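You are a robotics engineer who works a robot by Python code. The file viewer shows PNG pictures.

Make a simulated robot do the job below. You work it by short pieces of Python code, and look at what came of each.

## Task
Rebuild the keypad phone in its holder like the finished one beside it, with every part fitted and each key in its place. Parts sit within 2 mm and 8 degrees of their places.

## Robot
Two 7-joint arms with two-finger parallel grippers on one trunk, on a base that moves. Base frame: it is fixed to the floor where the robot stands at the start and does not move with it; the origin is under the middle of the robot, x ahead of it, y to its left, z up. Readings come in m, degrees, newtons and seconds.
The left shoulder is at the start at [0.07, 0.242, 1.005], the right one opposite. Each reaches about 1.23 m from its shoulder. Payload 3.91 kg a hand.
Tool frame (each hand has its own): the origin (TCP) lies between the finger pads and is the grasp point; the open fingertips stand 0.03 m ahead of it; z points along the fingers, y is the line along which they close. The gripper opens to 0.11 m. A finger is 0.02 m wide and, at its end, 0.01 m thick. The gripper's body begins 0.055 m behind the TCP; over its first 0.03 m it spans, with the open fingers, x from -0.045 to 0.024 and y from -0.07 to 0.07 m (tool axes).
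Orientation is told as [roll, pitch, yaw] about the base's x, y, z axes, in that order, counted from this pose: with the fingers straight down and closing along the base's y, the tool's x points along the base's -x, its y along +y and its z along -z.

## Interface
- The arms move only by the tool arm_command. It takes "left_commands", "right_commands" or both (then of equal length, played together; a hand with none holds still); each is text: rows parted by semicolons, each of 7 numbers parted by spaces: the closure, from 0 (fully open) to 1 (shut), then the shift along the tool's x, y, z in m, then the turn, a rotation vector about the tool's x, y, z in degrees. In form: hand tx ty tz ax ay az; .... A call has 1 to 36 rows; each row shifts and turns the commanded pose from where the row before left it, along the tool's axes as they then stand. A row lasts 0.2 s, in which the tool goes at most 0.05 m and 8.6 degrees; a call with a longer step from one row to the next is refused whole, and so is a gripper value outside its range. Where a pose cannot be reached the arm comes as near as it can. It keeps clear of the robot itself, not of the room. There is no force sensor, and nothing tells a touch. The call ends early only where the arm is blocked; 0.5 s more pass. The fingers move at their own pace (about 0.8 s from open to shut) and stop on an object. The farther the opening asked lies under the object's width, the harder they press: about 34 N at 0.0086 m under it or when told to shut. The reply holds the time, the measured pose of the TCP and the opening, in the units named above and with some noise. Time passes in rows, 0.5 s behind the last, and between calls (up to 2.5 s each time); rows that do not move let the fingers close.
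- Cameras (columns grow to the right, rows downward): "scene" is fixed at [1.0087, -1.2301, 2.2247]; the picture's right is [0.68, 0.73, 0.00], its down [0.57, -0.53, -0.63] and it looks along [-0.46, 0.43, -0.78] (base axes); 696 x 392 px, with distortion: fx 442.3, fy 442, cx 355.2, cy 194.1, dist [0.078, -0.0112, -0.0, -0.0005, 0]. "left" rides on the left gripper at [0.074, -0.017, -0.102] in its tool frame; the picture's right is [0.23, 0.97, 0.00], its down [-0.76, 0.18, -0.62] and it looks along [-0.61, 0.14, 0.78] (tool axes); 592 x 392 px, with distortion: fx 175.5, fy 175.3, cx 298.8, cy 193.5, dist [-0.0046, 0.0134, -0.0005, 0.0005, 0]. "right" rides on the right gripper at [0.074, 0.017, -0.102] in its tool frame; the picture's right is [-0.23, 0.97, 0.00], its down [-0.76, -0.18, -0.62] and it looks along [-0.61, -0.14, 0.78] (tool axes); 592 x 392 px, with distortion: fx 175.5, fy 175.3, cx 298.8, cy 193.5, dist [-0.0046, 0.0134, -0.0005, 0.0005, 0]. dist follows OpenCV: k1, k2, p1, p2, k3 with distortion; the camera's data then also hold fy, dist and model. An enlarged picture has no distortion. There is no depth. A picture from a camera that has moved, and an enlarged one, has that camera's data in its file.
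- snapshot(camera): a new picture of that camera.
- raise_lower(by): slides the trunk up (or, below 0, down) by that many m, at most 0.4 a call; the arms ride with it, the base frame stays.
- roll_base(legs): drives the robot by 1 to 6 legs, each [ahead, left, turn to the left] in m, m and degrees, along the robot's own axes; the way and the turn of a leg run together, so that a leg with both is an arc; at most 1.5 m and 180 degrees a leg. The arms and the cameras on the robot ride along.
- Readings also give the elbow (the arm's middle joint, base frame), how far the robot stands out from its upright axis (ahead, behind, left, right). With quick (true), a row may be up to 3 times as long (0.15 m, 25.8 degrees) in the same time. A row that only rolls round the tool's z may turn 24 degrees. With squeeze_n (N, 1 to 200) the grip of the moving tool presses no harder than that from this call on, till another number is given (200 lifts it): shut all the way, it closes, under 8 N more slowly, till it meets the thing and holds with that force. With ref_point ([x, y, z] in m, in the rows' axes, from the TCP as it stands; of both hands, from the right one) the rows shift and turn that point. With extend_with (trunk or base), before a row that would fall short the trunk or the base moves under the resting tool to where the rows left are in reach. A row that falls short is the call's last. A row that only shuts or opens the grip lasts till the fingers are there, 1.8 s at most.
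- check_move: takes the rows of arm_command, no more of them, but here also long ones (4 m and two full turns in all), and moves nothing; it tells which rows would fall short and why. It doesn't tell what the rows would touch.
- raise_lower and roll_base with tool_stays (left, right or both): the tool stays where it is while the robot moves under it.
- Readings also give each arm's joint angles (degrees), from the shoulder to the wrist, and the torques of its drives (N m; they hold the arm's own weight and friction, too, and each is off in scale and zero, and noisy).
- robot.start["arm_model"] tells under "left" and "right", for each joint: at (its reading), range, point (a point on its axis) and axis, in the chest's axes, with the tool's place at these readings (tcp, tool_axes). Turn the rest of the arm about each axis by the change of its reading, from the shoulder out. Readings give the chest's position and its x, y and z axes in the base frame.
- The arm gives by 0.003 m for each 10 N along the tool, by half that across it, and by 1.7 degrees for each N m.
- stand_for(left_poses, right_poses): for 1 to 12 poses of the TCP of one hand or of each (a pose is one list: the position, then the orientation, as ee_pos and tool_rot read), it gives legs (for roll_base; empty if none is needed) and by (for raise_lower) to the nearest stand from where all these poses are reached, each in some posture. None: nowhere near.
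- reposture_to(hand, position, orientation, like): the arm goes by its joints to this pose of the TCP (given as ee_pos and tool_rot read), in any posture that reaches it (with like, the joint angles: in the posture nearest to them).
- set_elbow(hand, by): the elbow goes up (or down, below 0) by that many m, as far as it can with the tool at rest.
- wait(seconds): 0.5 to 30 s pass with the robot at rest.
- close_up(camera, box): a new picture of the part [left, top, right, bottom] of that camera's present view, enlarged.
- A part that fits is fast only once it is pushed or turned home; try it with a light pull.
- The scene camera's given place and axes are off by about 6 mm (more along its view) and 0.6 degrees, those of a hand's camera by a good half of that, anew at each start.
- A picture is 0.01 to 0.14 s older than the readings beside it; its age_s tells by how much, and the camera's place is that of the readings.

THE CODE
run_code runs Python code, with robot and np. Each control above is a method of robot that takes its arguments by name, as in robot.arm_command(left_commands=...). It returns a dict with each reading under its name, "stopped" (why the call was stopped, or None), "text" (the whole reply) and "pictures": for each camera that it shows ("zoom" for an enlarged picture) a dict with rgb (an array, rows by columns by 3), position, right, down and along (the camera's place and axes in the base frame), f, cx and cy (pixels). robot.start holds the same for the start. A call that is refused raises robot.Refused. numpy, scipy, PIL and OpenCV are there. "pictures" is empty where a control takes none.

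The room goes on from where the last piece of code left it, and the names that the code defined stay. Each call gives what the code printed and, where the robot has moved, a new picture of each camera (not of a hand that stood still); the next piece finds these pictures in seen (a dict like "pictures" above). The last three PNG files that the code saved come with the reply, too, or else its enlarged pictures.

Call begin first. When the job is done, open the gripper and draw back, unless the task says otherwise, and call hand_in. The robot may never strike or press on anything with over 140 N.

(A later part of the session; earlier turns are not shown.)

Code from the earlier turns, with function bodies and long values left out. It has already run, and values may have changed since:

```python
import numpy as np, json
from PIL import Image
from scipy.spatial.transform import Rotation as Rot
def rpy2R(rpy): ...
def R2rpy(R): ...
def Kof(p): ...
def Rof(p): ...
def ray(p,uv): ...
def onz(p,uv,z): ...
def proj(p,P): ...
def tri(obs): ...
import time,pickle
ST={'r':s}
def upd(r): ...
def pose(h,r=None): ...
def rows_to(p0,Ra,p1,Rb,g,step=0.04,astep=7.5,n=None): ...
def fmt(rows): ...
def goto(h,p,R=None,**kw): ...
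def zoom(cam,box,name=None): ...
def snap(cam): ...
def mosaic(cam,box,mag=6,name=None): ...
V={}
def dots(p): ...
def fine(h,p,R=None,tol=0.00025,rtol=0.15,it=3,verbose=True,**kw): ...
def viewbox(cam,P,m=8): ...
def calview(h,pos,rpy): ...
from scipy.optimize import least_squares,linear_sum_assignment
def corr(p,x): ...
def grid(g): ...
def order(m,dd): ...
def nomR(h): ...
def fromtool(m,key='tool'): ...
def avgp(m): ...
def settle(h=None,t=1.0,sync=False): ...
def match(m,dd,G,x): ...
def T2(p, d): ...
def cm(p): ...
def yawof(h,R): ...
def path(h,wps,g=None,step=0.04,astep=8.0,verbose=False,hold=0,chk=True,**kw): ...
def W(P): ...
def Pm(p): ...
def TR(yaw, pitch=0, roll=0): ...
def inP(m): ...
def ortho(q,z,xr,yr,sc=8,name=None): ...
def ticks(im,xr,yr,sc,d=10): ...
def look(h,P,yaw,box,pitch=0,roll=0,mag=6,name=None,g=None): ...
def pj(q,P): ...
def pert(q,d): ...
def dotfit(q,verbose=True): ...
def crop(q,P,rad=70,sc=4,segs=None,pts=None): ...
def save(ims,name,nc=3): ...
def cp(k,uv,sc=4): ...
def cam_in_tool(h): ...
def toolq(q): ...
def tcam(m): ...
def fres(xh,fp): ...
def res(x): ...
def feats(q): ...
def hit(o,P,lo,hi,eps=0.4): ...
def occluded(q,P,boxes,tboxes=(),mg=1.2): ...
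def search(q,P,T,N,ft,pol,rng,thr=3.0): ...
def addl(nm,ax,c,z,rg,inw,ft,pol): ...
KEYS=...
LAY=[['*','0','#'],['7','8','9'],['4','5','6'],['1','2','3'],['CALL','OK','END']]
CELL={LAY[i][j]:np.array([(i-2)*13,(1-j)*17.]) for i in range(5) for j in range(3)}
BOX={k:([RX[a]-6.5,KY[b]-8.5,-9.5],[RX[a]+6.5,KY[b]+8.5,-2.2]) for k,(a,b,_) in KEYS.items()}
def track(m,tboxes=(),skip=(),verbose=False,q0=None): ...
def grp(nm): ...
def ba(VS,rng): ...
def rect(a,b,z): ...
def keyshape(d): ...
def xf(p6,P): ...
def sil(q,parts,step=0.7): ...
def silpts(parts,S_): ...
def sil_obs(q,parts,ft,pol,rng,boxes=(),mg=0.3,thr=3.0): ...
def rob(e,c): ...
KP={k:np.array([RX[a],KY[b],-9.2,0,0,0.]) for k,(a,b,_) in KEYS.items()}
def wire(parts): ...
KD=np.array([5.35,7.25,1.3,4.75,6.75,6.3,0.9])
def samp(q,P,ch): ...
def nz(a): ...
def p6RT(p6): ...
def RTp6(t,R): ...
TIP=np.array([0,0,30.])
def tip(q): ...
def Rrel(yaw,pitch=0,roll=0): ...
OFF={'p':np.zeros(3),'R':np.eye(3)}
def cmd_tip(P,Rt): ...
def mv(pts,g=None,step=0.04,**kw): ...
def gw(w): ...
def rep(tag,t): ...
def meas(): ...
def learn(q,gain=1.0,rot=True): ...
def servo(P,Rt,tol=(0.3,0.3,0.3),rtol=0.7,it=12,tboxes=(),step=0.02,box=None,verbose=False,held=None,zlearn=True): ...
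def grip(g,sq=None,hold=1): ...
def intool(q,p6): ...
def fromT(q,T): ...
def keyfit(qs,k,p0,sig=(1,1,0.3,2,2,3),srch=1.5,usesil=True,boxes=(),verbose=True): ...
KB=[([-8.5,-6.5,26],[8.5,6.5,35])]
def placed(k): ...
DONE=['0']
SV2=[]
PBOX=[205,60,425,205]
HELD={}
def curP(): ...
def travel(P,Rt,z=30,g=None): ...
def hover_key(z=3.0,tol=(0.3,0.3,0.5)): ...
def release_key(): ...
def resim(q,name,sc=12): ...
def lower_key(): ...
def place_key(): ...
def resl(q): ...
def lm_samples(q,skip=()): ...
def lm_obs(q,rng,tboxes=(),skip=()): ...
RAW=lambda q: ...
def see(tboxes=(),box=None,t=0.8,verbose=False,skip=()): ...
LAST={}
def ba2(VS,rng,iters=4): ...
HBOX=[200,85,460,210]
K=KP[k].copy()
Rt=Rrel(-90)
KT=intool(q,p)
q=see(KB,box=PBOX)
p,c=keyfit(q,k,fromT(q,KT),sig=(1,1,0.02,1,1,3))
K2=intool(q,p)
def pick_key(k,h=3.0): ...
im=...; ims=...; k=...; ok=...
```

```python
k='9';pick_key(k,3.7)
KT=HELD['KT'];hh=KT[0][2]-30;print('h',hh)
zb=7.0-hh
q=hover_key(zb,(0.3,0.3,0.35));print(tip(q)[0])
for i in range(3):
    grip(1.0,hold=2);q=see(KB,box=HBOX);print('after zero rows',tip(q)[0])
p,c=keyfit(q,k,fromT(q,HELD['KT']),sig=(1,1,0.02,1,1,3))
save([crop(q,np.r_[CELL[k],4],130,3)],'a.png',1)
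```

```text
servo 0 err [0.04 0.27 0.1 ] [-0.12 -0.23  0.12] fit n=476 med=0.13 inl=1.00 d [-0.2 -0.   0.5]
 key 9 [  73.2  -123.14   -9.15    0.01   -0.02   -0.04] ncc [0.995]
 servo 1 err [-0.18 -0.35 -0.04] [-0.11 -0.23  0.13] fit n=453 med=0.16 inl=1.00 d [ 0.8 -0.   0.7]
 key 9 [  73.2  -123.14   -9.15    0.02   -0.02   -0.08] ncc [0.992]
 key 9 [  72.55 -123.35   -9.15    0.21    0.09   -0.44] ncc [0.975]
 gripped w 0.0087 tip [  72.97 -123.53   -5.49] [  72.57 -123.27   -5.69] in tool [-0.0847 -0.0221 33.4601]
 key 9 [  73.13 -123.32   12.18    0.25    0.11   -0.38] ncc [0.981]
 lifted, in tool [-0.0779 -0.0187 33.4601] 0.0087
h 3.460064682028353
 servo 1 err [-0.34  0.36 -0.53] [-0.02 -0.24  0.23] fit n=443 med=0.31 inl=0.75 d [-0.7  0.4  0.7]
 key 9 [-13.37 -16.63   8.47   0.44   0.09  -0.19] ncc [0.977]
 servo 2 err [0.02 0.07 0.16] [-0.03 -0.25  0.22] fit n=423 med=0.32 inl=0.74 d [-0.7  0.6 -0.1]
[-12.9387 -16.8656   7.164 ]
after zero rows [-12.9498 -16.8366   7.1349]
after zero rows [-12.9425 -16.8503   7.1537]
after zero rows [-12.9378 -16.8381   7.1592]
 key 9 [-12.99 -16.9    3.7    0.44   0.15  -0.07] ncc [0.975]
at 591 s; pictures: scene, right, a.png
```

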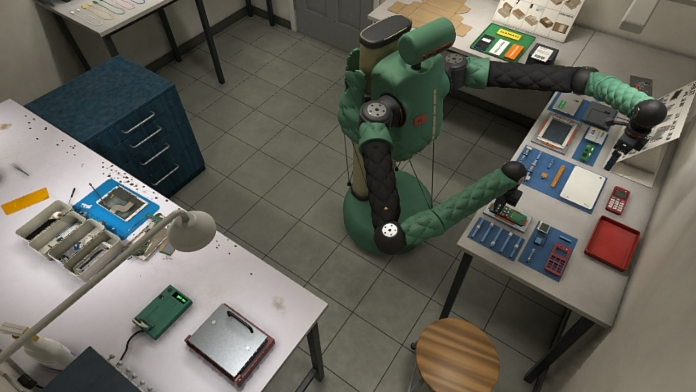

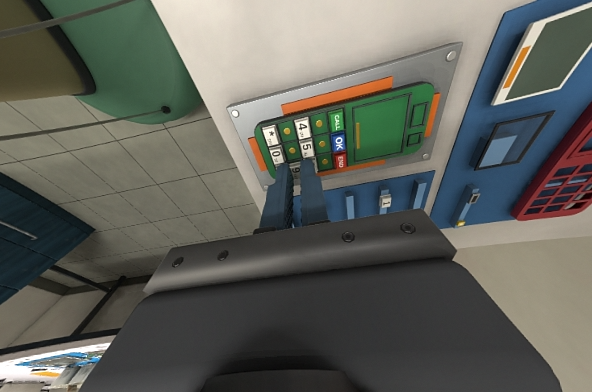

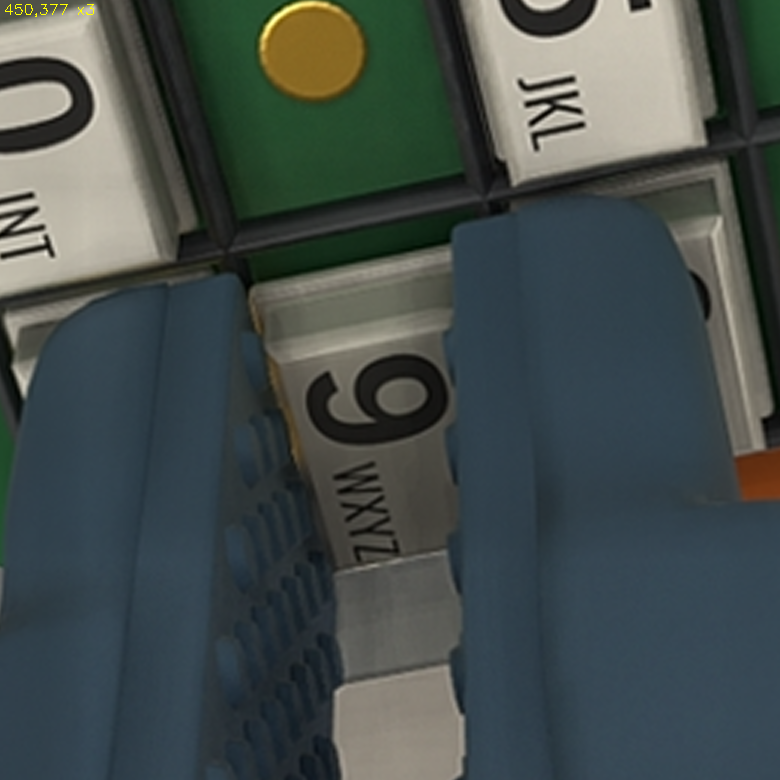

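```python
def release_key():
    k=HELD['k'];C=np.r_[CELL[k],0];Rk=Rrel(-90)
    grip(gw(14));q=see(KB,box=HBOX);print(' opened; tip',np.round(tip(q)[0],2));p_,_=curP()
    mv([(p_+[0,0,6],Rk,0.003),(p_+[0,0,18],Rk,0.01)]);placed(k);q=see(box=HBOX)
    p,c=keyfit(q,k,np.r_[C,0,0,0],sig=(1,1,0.5,3,3,3));DONE.append(k)
    im=crop(q,C+[0,0,4],90,2)
    ok=c>0.9 and np.abs(p[:3]-C).max()<0.6 and np.abs(p[3:]).max()<2.5
    print(k,'SEATED' if ok else 'CHECK');return ok,im
ok,im=release_key();q=track(LAST['m'],verbose=True);resl(q);resim(q,'a.png')
```

```text
opened; tip [-12.73 -16.41   7.09]
 key 9 [-13.04 -16.81  -0.23   0.09   0.42  -0.19] ncc [0.991]
9 SEATED
track n=487 med=0.28 inl=0.92 [ 1.29  0.95  0.58 -0.11  0.24 -0.17]
{'mat+x': (21, 0.07), 'mat+y': (60, 0.06), 'rail2-1': (13, -0.45), 'rail2+1': (13, 0.48), 'rail2e': (3, 0.44), 'rail3-1': (3, -0.44), 'rail3+1': (3, 0.33), 'rail3e': (3, 0.69), 'rail4-1': (13, -0.58), 'rail4+1': (13, -0.01), 'rail4e': (3, 0.37), 'or_y-1': (27, -0.2), 'or_a-1': (2, -1.11), 'or_b-1': (3, 0.61), 'or_c-1': (3, -0.09), 'or_d-1': (3, -0.02), 'gs_x-1': (11, 0.65), 'or_y+1': (21, -0.27), 'or_a+1': (3, -0.64), 'or_c+1': (3, -0.69), 'or_d+1': (3, -0.57), 'gs_x+1': (11, -0.38), 'or_bot': (16, -0.18), 'or_top': (16, 0.92), 'mat2-x': (58, 0.18), 'pcb+x': (17, -0.02), 'pcb-x': (18, 1.21), 'pcb+y': (18, -0.5), 'pcb-y': (26, 0.29), 'dot33': (16, 0.16), 'dot44': (16, 0.17), 'dot99': (16, 0.01), 'dot1010': (16, 0.08), 'dot1111': (16, 0.53)}
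at 595 s; pictures: scene, right, a.png
```

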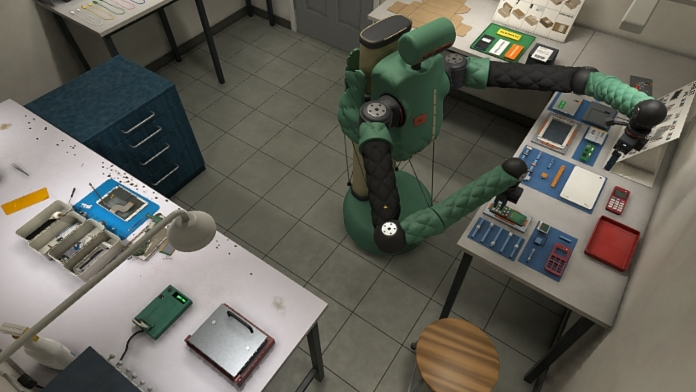

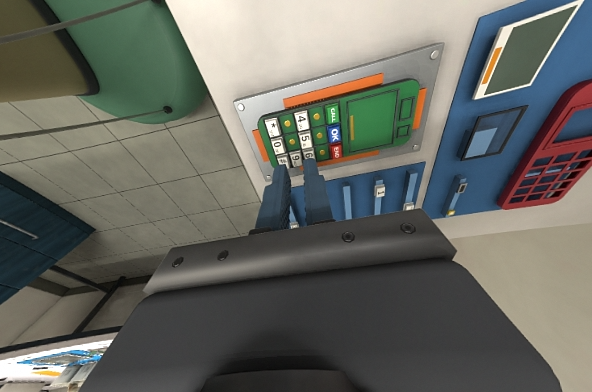

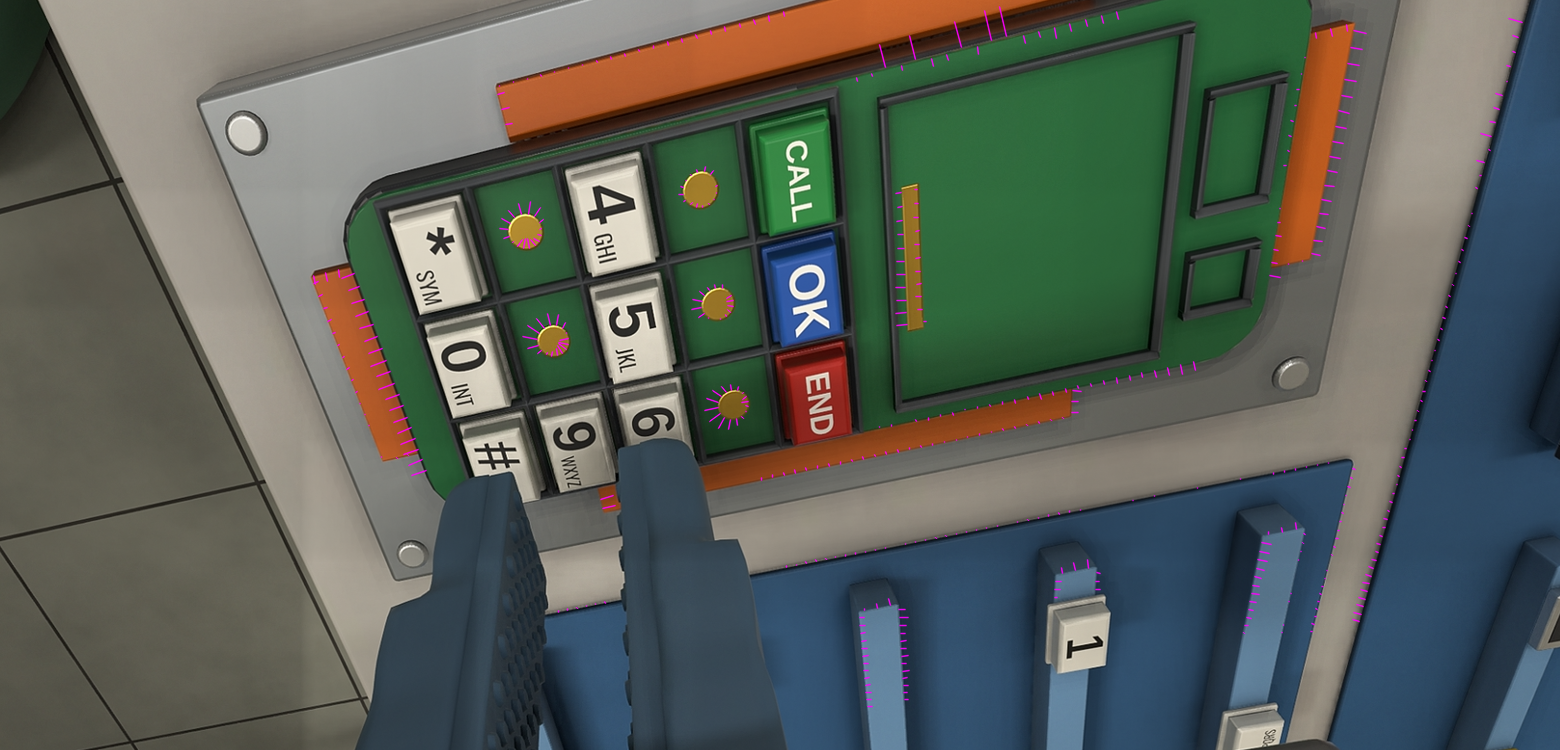

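```python
def servo(P,Rt,tol=(0.3,0.3,0.3),rtol=0.7,it=16,tboxes=(),step=0.02,box=None,verbose=False,held=None,zlearn=True):
    P=np.array(P,float);h=TIP if held is None else np.array(held,float)
    for i in range(it):
        mv([(P+Rt@(TIP-h),Rt)],step=step);q=see(tboxes,box,t=0.7);t_,Ra=toolq(q);e=t_+Ra@h-P;er=np.degrees(Rot.from_matrix(Ra@Rt.T).as_rotvec())
        ok=(np.abs(e)<tol).all() and np.abs(er).max()<rtol
        if verbose or ok or i==it-1: print(' servo',i,'err',np.round(e,2),np.round(er,2),'fit n=%d med=%.2f inl=%.2f'%q['fit'],'d',np.round(q['d'][:3],1))
        if q['fit'][0]<60 or q['fit'][2]<0.6 or np.abs(q['d'][:3]).max()>3.5: raise RuntimeError('bad tracking %s'%(q['fit'],))
        if ok or i==it-1: break
        if np.abs(er).max()>=rtol:
            z0=OFF['p'][2];learn(q,0.8,True)
            if not zlearn: OFF['p'][2]=z0
        else:
            g_=0.8*e
            if not zlearn: g_[2]=0
            OFF['p']=OFF['p']-g_
    q['ok']=ok
    return q
def drop_key(k):
    pick_key(k,3.7);hh=HELD['KT'][0][2]-30
    q=hover_key(7.0-hh,(0.3,0.3,0.4))
    p,c=keyfit(q,k,fromT(q,HELD['KT']),sig=(1,1,0.02,1,1,3));assert np.abs(p[:2]-CELL[k]).max()<0.4
    return release_key()
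ims=[]
for k in('1','2'):
    print('==',k);t=time.time();ok,im=drop_key(k);ims+=[HELD['im'],im];save(ims,'a.png',4);print(time.time()-t)
    if not ok: break
```

```text
== 1
 servo 1 err [0.34 0.56 0.37] [-0.08 -0.43  0.12] fit n=421 med=0.19 inl=0.90 d [-0.   0.6  1.1]
 key 1 [ 73.23 -84.93  -9.15  -0.04  -0.01   0.06] ncc [0.998]
 servo 11 err [-0.32 -0.35  0.08] [-0.08 -0.43  0.12] fit n=384 med=0.18 inl=0.90 d [0.3 0.3 0.2]
 key 1 [ 73.21 -84.93  -9.15  -0.03  -0.01   0.04] ncc [0.994]
 key 1 [ 72.78 -84.99  -9.15  -0.55  -0.2    0.47] ncc [0.957]
 gripped w 0.0085 tip [ 72.84 -85.4   -5.37] [ 72.75 -85.39  -5.09] in tool [ 0.408   0.024  34.0604]
 key 1 [ 72.4  -85.24  11.59  -1.07  -0.33   0.39] ncc [0.967]
 lifted, in tool [ 0.3481  0.0433 34.0608] 0.0085
 servo 1 err [-0.14 -0.05  0.37] [-0.15 -0.03  0.07] fit n=269 med=0.26 inl=0.93 d [0.8 1.  0.4]
 key 1 [12.83 16.94  9.37 -1.18 -0.24  0.35] ncc [0.967]
 servo 6 err [0.02 0.26 0.28] [-0.13 -0.05  0.07] fit n=255 med=0.23 inl=0.89 d [0.7 1.  0.8]
 key 1 [13.03 17.25  3.22 -1.28 -0.28  0.35] ncc [0.967]
 opened; tip [12.8  16.75  7.43]
 key 1 [13.06 17.22 -0.12 -0.23  0.7   0.07] ncc [0.995]
1 SEATED
291.87083649635315
== 2
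 servo 0 err [-0.02  0.15 -0.14] [ 0.3  -0.41  0.09] fit n=389 med=0.09 inl=1.00 d [ 0.6 -0.4  0.1]
 key 2 [ -40.99 -123.05   -9.15    0.03   -0.06   -0.04] ncc [0.983]
 servo 6 err [-0.32  0.08 -0.19] [ 0.3  -0.42  0.09] fit n=350 med=0.11 inl=0.99 d [0.8 0.  0.6]
 key 2 [ -40.98 -123.04   -9.15    0.04   -0.06   -0.08] ncc [0.98]
 key 2 [ -41.07 -123.24   -9.15   -0.47    0.23    0.16] ncc [0.958]
 gripped w 0.0086 tip [ -41.33 -123.01   -5.64] [ -40.8  -122.62   -5.06] in tool [-0.6203 -0.2993 34.0891]
 key 2 [ -41.3  -122.96   11.55   -0.4     0.39    0.16] ncc [0.973]
 lifted, in tool [-0.6139 -0.3134 34.089 ] 0.0086
 servo 1 err [0.45 0.2  0.21] [-0.2  -0.28  0.06] fit n=345 med=0.24 inl=0.98 d [1.1 1.6 0.4]
 key 2 [13.42  0.2   9.21 -0.52  0.63  0.14] ncc [0.969]
 servo 15 err [-0.05  0.28 -0.27] [-0.21 -0.29  0.07] fit n=291 med=0.17 inl=0.95 d [ 0.7  0.5 -0.1]
 key 2 [12.95  0.28  2.64 -0.53  0.65  0.21] ncc [0.97]
 opened; tip [13.81  1.74  6.79]
 key 2 [12.64  0.65 -0.25 -0.28 -0.55  0.1 ] ncc [0.991]
2 CHECK
323.81855869293213
at 679 s; pictures: scene, right, a.png
```

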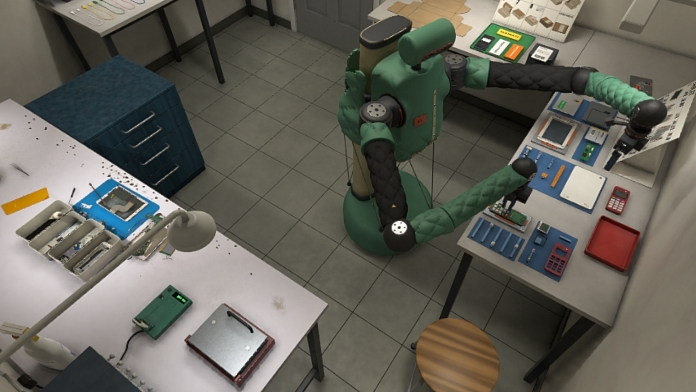

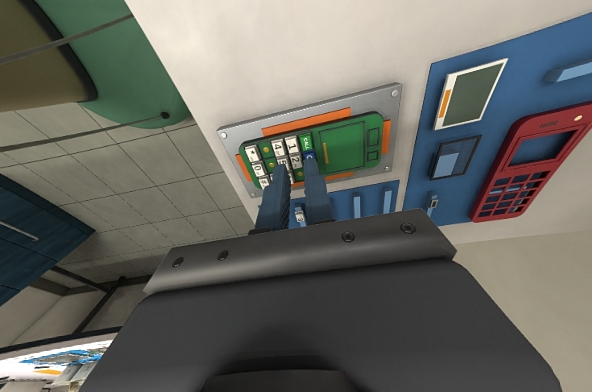

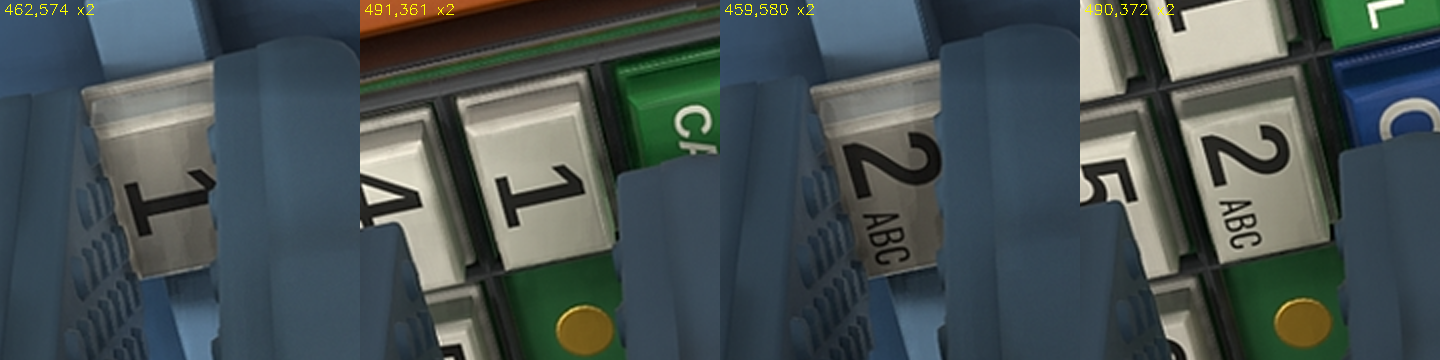

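```python
ims=[]
for k in('3',):
    print('==',k);t=time.time();ok,im=drop_key(k);ims+=[HELD['im'],im];save(ims,'a.png',4);print(time.time()-t)
    if not ok: break
```

```text
== 3
 servo 1 err [-0.05  0.02 -0.24] [ 0.33 -0.45 -0.21] fit n=386 med=0.30 inl=0.90 d [-0.7 -0.3  0.4]
 key 3 [  35.02 -161.13   -9.15   -0.04   -0.02  179.93] ncc [0.991]
 servo 1 err [ 0.29 -0.29  0.16] [ 0.35 -0.45 -0.22] fit n=344 med=0.32 inl=0.90 d [-0.1  0.   0.1]
 key 3 [  35.02 -161.14   -9.15   -0.04   -0.02  179.88] ncc [0.989]
 key 3 [  35.48 -161.12   -9.15   -0.37    0.    180.22] ncc [0.95]
 gripped w 0.0082 tip [  35.31 -161.49   -5.29] [  35.44 -160.74   -5.39] in tool [ 0.3915  0.0002 33.7578]
 key 3 [  34.4  -161.74   11.95   -0.34   -0.01 -179.75] ncc [0.946]
 lifted, in tool [ 0.3822  0.0054 33.7583] 0.0082
 servo 2 err [ 0.37  0.27 -0.35] [-0.16  0.16 -0.2 ] fit n=356 med=0.28 inl=0.89 d [0.5 0.1 0.3]
 key 3 [ 13.31 -16.73   8.65  -0.26  -0.21  -0.02] ncc [0.971]
 servo 1 err [ 0.27  0.29 -0.33] [ 0.01  0.08 -0.14] fit n=389 med=0.40 inl=0.82 d [1.3 0.1 0.1]
 key 3 [ 13.25 -16.71   2.91  -0.09  -0.15   0.03] ncc [0.971]
 opened; tip [ 12.93 -16.92   6.69]
 key 3 [ 12.99 -16.56  -0.25  -0.11  -0.32   0.04] ncc [0.993]
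3 SEATED
144.81755304336548
at 712 s; pictures: scene, right, a.png
```

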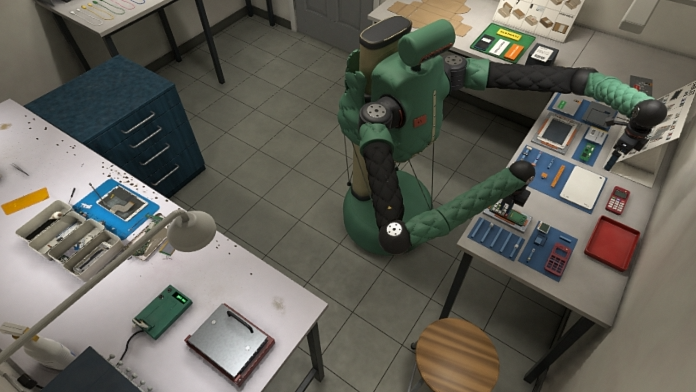

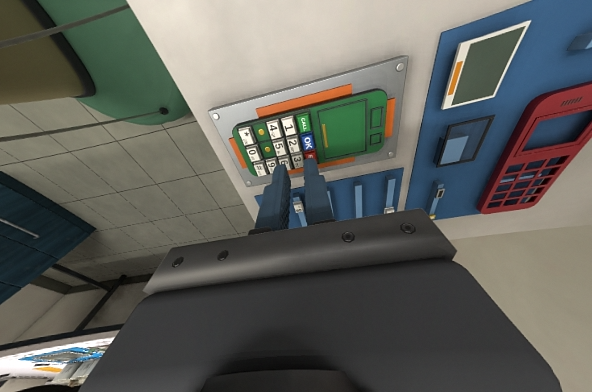

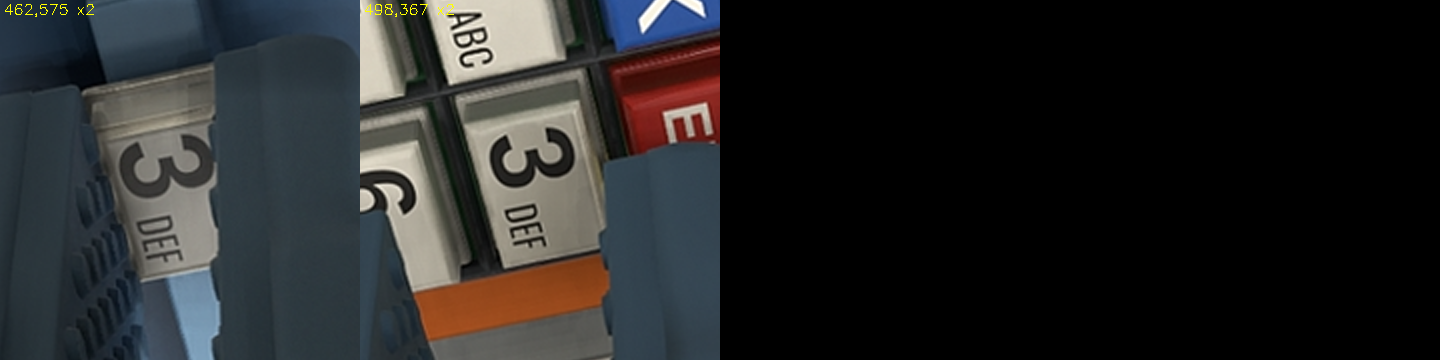

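```python
ims=[]
for k in('8','7'):
    print('==',k);t=time.time();ok,im=drop_key(k);ims+=[HELD['im'],im];save(ims,'a.png',4);print(time.time()-t)
    if not ok: break
```

```text
== 8
 servo 1 err [-0.04  0.27  0.11] [ 0.09 -0.38  0.01] fit n=367 med=0.17 inl=1.00 d [-0.3 -0.9  0.4]
 key 8 [ -2.96 -85.06  -9.15  -0.    -0.03 180.11] ncc [0.989]
 servo 5 err [ 0.2  -0.02  0.09] [ 0.11 -0.38  0.02] fit n=353 med=0.19 inl=0.99 d [-0.  -0.5  1.4]
 key 8 [ -2.95 -85.08  -9.15  -0.11   0.02 180.13] ncc [0.983]
 key 8 [ -3.11 -84.7   -9.15  -0.42   0.11 180.14] ncc [0.919]
 gripped w 0.0084 tip [ -2.74 -85.03  -5.36] [ -3.17 -84.77  -5.15] in tool [-0.072  -0.0344 33.998 ]
 key 8 [  -2.5   -84.76   11.26   -0.38    0.17 -179.92] ncc [0.934]
 lifted, in tool [-0.0651 -0.0424 33.998 ] 0.0084
 servo 0 err [0.56 0.62 0.35] [-0.09 -0.18 -0.06] fit n=330 med=0.30 inl=0.73 d [ 1.6  1.  -0.4]
 key 8 [-12.51   0.64   9.35  -0.18  -0.14  -0.02] ncc [0.977]
 servo 1 err [-0.22 -0.05 -0.19] [-0.11 -0.14 -0.06] fit n=313 med=0.23 inl=0.74 d [0.8 0.3 0.2]
 key 8 [-13.24  -0.04   2.81  -0.18   0.06  -0.03] ncc [0.975]
 opened; tip [-13.37   0.15   6.83]
 key 8 [-13.03   0.12  -0.15  -0.21   0.19   0.1 ] ncc [0.992]
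8 SEATED
154.98667120933533
== 7
 servo 1 err [-0.18  0.1  -0.54] [-0.18 -0.31  0.01] fit n=483 med=0.19 inl=0.93 d [-0.5  0.3  1.3]
 key 7 [ 111.26 -123.22   -9.15   -0.01   -0.05  180.03] ncc [0.99]
 servo 3 err [-0.07  0.19  0.21] [-0.2  -0.3   0.01] fit n=450 med=0.17 inl=0.93 d [-0.4  0.1  0.7]
 key 7 [ 111.26 -123.22   -9.15    0.     -0.04  179.98] ncc [0.989]
 key 7 [ 111.26 -123.42   -9.15   -0.13   -0.4   180.52] ncc [0.945]
 gripped w 0.0088 tip [ 111.2  -122.98   -5.24] [ 111.03 -123.09   -5.05] in tool [ 0.3275 -0.2276 34.101 ]
 key 7 [ 111.35 -122.24   11.94   -0.3    -0.64 -179.46] ncc [0.95]
 lifted, in tool [ 0.3113 -0.2002 34.1019] 0.0088
 servo 1 err [-0.2   0.05 -0.53] [-0.42  0.42 -0.24] fit n=217 med=0.37 inl=0.67 d [0.8 0.6 0.1]
 key 7 [-13.27  17.05   8.47  -0.59  -0.08   0.3 ] ncc [0.956]
 servo 2 err [-0.    0.23 -0.35] [-0.29  0.28 -0.15] fit n=206 med=0.33 inl=0.63 d [0.4 0.3 0. ]
 key 7 [-13.02  17.23   2.55  -0.48  -0.11   0.38] ncc [0.954]
 opened; tip [-12.98  17.1    5.95]
 key 7 [-13.13  17.53  -0.04  -0.07  -0.93   0.14] ncc [0.988]
7 SEATED
164.50426602363586
at 780 s; pictures: scene, right, a.png
```

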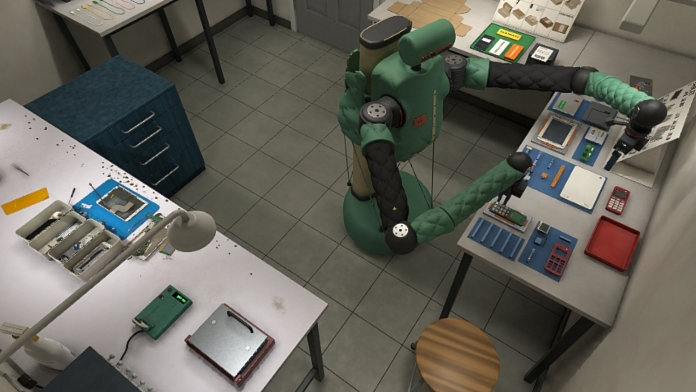

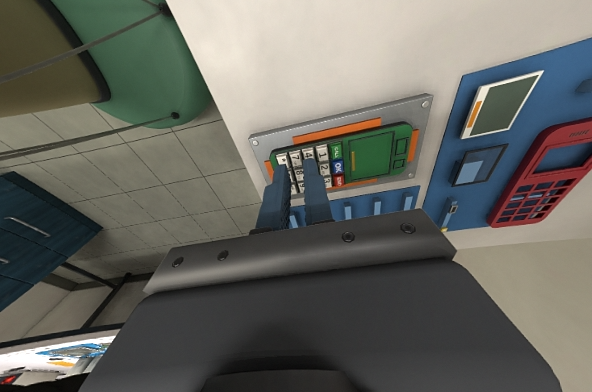

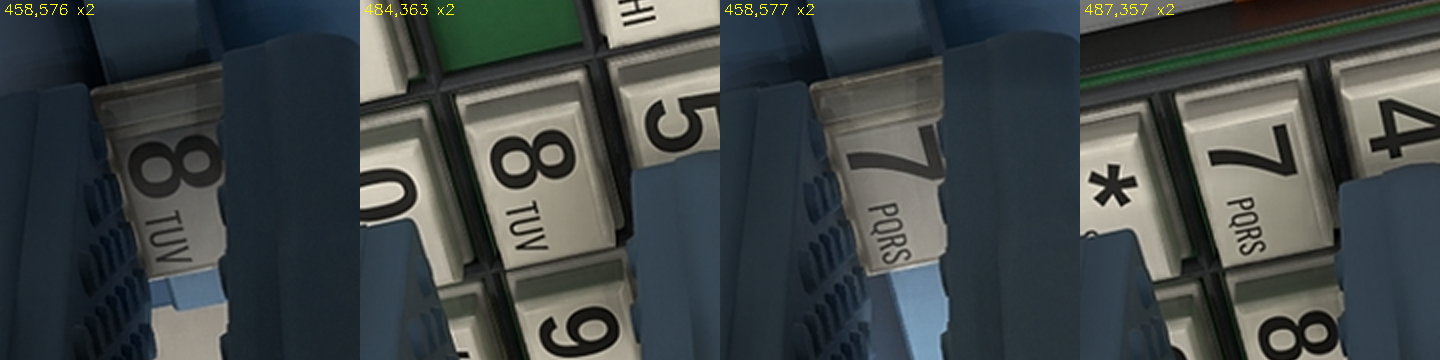

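```python
CH=[]
for P,yaw in [([10,-35,45],-90),([35,0,45],0),([-15,0,45],-180)]:
    mv([(P,Rrel(yaw))],g=0.0);CH.append(see(box=[170,20,450,210],verbose=True))
def allkeys(qs):
    R_={}
    for row in LAY[::-1]:
        for k in row:
            C=np.r_[CELL[k],0];p,c=keyfit(qs,k,np.r_[C,0,0,0],sig=(1,1,1,3,3,3),usesil=False,verbose=False);R_[k]=p;print(k.ljust(5),np.round(p-np.r_[C,0,0,0],2),c)
    return R_
KR=allkeys(CH)
xr=(-55,110);yr=(-45,45)
Image.fromarray(np.hstack([ticks(ortho(q,6.3,xr,yr,6),xr,yr,6) for q in CH])).save('a.png')
QP=[track(m) for m in [V['d'],V['e'],V['f']]+SV2[1:6]+SV2[7:]]
for q in QP: print(q['position'])
xr=(160,177);ims=[]
for i in(0,1,4,5,8,9):
    ims.append(np.hstack([ticks(ortho(QP[i],-9.15,xr,yr,14),xr,yr,14,5) for yr in((-117,-92),(-157,-137))]))
save(ims,'b.png',2)
```

```text
track n=692 med=0.19 inl=0.88 [ 1.59  0.6   0.44 -0.09  0.21 -0.15]
track n=659 med=0.17 inl=0.93 [ 0.04  0.11  0.39 -0.09  0.02 -0.09]
track n=529 med=0.29 inl=0.92 [ 0.59 -0.41 -0.8   0.15  0.04 -0.05]
CALL  [-0.31 -0.19 -0.3   0.27  1.09  0.15] 0.979
OK    [ 0.14  0.07 -0.3  -0.16 -0.06  0.65] 0.988
END   [-0.39 -0.09 -0.25  0.07 -0.68  0.15] 0.982
1     [-0.13  0.34 -0.34  0.2   0.71  0.44] 0.991
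2     [-0.48  0.38 -0.31  0.33  0.09 -0.03] 0.984
3     [-0.11  0.54 -0.26  0.1  -0.26 -0.05] 0.988
4     [-0.48  0.15 -0.46  0.81  1.22 -0.29] 0.984
5     [-0.32  0.41 -0.29  0.6  -0.12 -0.07] 0.99
6     [-0.45 -0.08 -0.27  0.01 -0.12 -0.01] 0.989
7     [-0.17  0.37 -0.28 -0.27 -1.1  -0.03] 0.978
8     [-0.08  0.1  -0.26  0.2   0.02  0.11] 0.985
9     [-0.04  0.26 -0.22 -0.08  0.04  0.28] 0.993
*     [-0.31  0.37 -0.3   0.71  0.37 -0.2 ] 0.99
0     [-0.42 -0.07 -0.32  0.05  0.02  0.02] 0.994
#     [-0.03 -0.08 -0.37  0.07  0.03 -0.19] 0.989
[264.4673 -39.1893 214.5298]
[204.7668  58.8153 214.0307]
[116.5827  -3.151  203.8819]
[169.2358  39.8611 179.4583]
[257.8171  37.528  180.2845]
[ 93.1667 -31.3476 195.6092]
[163.3713 -31.1113 186.2814]
[248.6052 -68.8773 195.1091]
[ 151.6367 -147.5998  189.057 ]
[ 221.0839 -148.1325  178.1836]
at 791 s; pictures: scene, right, a.png, b.png
```

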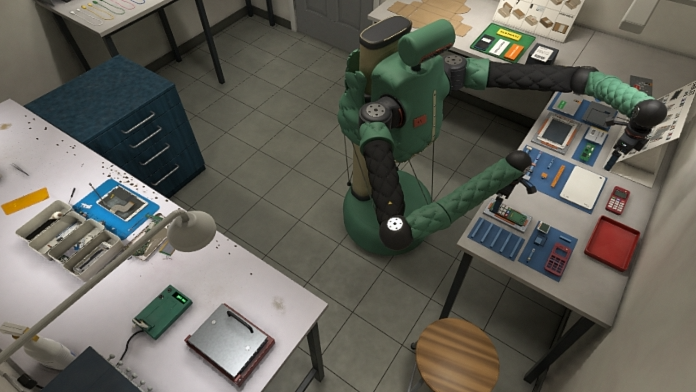

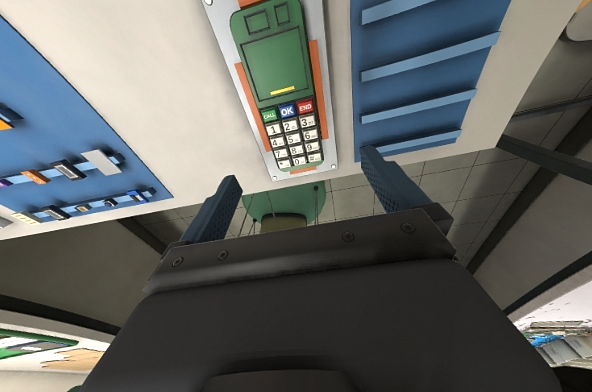

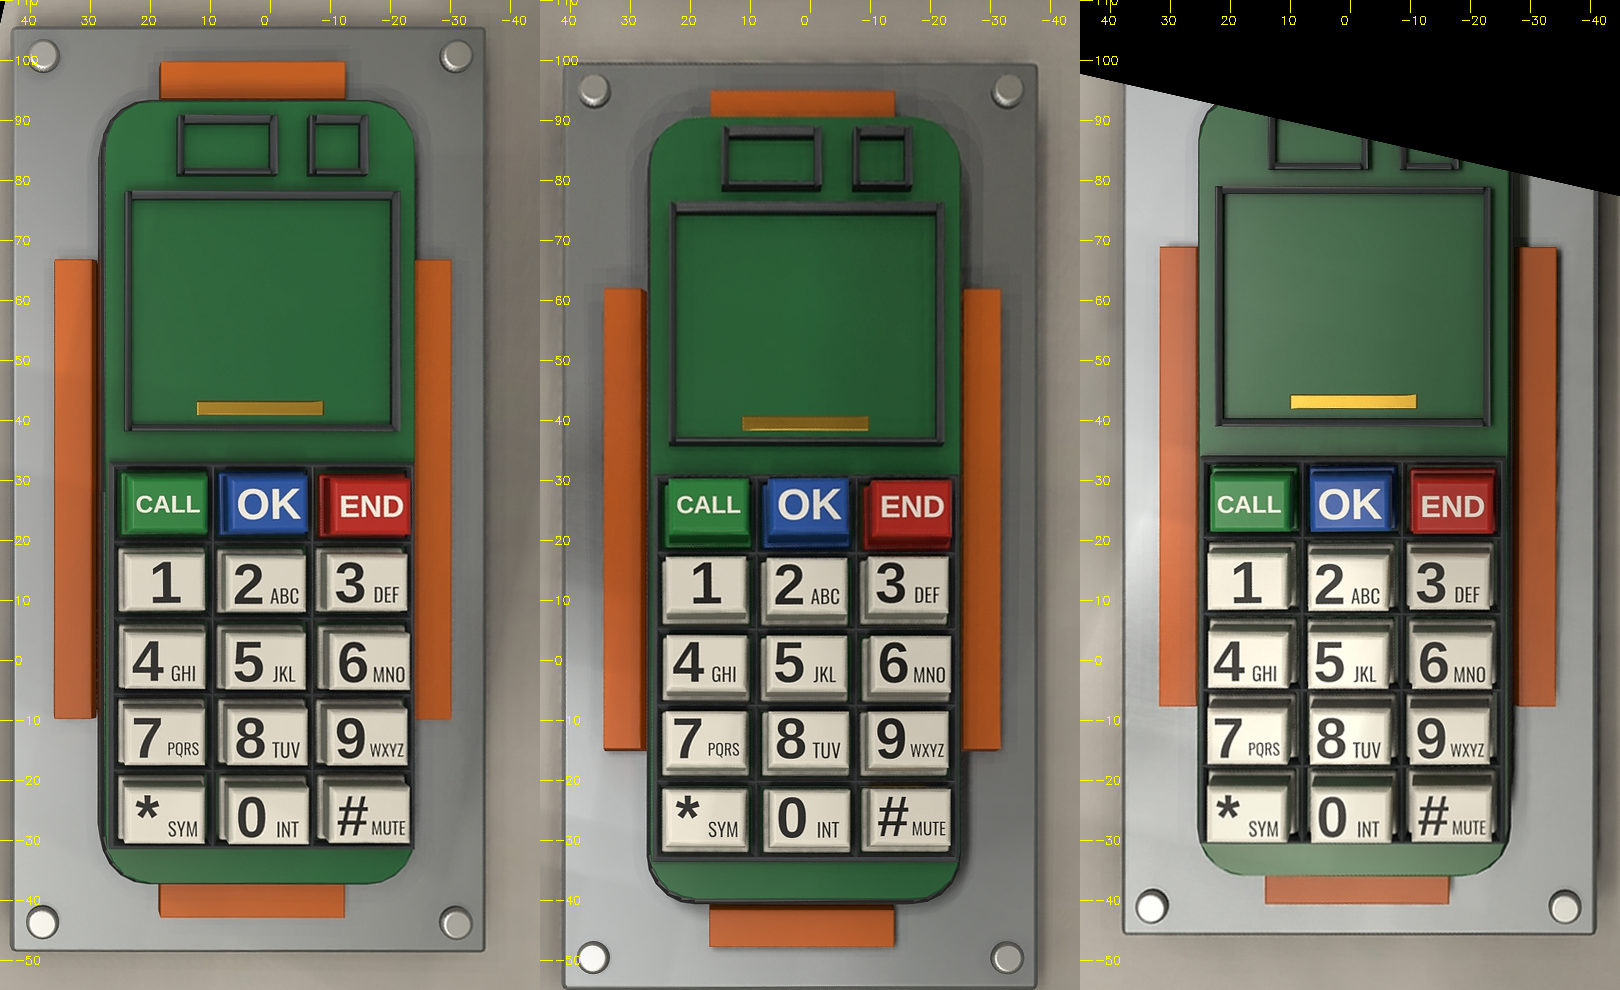

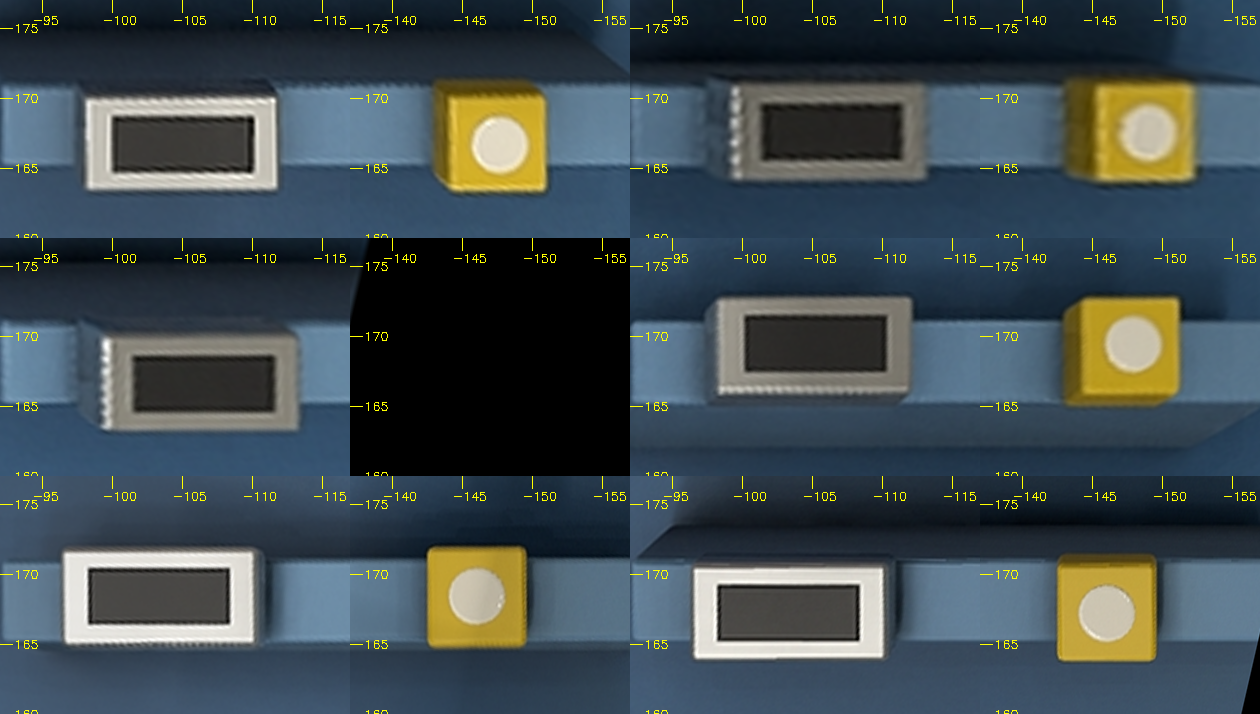

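```python
def rectE(cx,cy,a,b,z,ft,pol,step=1.0,trim=0.6,sides='xXyY'):
    out=[]
    for s_ in sides:
        ax=0 if s_ in 'yY' else 1;sg=1 if s_.isupper() else -1
        Lh=(a if ax==0 else b)-trim;t=np.linspace(-Lh,Lh,max(2,int(2*Lh/step)+1));P=np.zeros((len(t),3));P[:,ax]=t;P[:,1-ax]=sg*(b if ax==0 else a);P+=[cx,cy,z]
        T=np.zeros_like(P);T[:,ax]=1;N=np.zeros_like(P);N[:,1-ax]=-sg;out.append((P,T,N,ft,pol))
    return out
def circE(cx,cy,r,z,ft,pol,n=20):
    a=np.arange(n)*2*np.pi/n;U=np.stack([np.cos(a),np.sin(a),0*a],1);return [(np.array([cx,cy,z])+r*U,np.stack([-np.sin(a),np.cos(a),0*a],1),-U,ft,pol)]
def partfit(qs,model,p0,sig,dims=None,dsig=None,rngs=(8,4,2.5),mg=0.5,verbose=True,nm='',faronly=None,thr=3.0):
    if isinstance(qs,dict): qs=[qs]
    p0=np.array(p0,float);x0=np.r_[p0,[] if dims is None else dims];x=x0.copy();sg=np.r_[sig,[] if dims is None else dsig]
    M=(lambda x:model(x[6:])) if dims is not None else (lambda x:model)
    for rng in rngs:
        E=M(x);R=p6RT(x[:6])[1];O=[]
        for q in qs:
            I=[];UV=[];NN=[];o=0
            for ei,(P,T,N,ft,pol) in enumerate(E):
                Pw=xf(x[:6],P);ok,uv,n=search(q,Pw,T@R.T,N@R.T,ft,pol,rng,thr);ok&=~occluded(q,Pw,[],mg=mg)
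                if faronly and faronly(ei): ok&=((q['position']-Pw)*(N@R.T)).sum(1)*faronly(ei)>0
                I.append(o+np.nonzero(ok)[0]);UV.append(uv[ok]);NN.append(n[ok]);o+=len(P)
            O.append((q,np.concatenate(I),np.vstack(UV),np.vstack(NN)))
        def es(x):
            P=xf(x[:6],np.vstack([e[0] for e in M(x)]));return np.concatenate([((pj(q,P[I])-uv)*n).sum(1) for q,I,uv,n in O])
        x=least_squares(lambda d:np.r_[rob(es(x+d),max(0.6,rng/4)),(x+d-x0)/sg],np.zeros(len(x))).x+x
    e=es(x);LAST['pf']=(len(e),float(np.median(np.abs(e))),float((np.abs(e)<1).mean()));LAST['pO']=O
    if verbose: print(' '+nm,np.round(x[:6],2),np.round(x[6:],2),'n=%d med=%.2f inl=%.2f'%LAST['pf'])
    return x
# poses are of the top face
earM=lambda d:rectE(0,0,d[0],d[1],0,'L',-1,0.5)
ledM=lambda d:circE(0,0,d[0],0,'B',1)+rectE(0,0,d[1],d[1],-0.2,'RB',1,0.7)
fo=lambda ei:0 if ei==0 else 1
xe=partfit(QP,earM,[168,-104,-6.2,0,0,0],[2,2,2,.1,.1,3],[2,5],[1,1],nm='ear')
xl=partfit(QP,ledM,[168,-146,-6.2,0,0,0],[2,2,2,.1,.1,3],[2,3.5],[1,1],nm='led',faronly=fo)
xr=(140,200);yr=(-72,48)
save([ticks(ortho(QP[i],-6.5,xr,yr,6.5),xr,yr,6.5,5) for i in(0,1,3,5,6,9)],'a.png',2)
xr=(218,292);yr=(-164,-6)
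save([ticks(ortho(QP[i],-6,xr,yr,5),xr,yr,5,5) for i in(0,1,4,5,6,9)],'b.png',2)
```

```text
ear [ 168.15 -104.08   -5.86    0.      0.      0.02] [2. 5.] n=480 med=0.10 inl=1.00
 led [ 168.13 -146.09   -5.94    0.02   -0.      0.08] [1.94 3.44] n=322 med=0.18 inl=1.00
at 791 s; pictures: a.png, b.png
```

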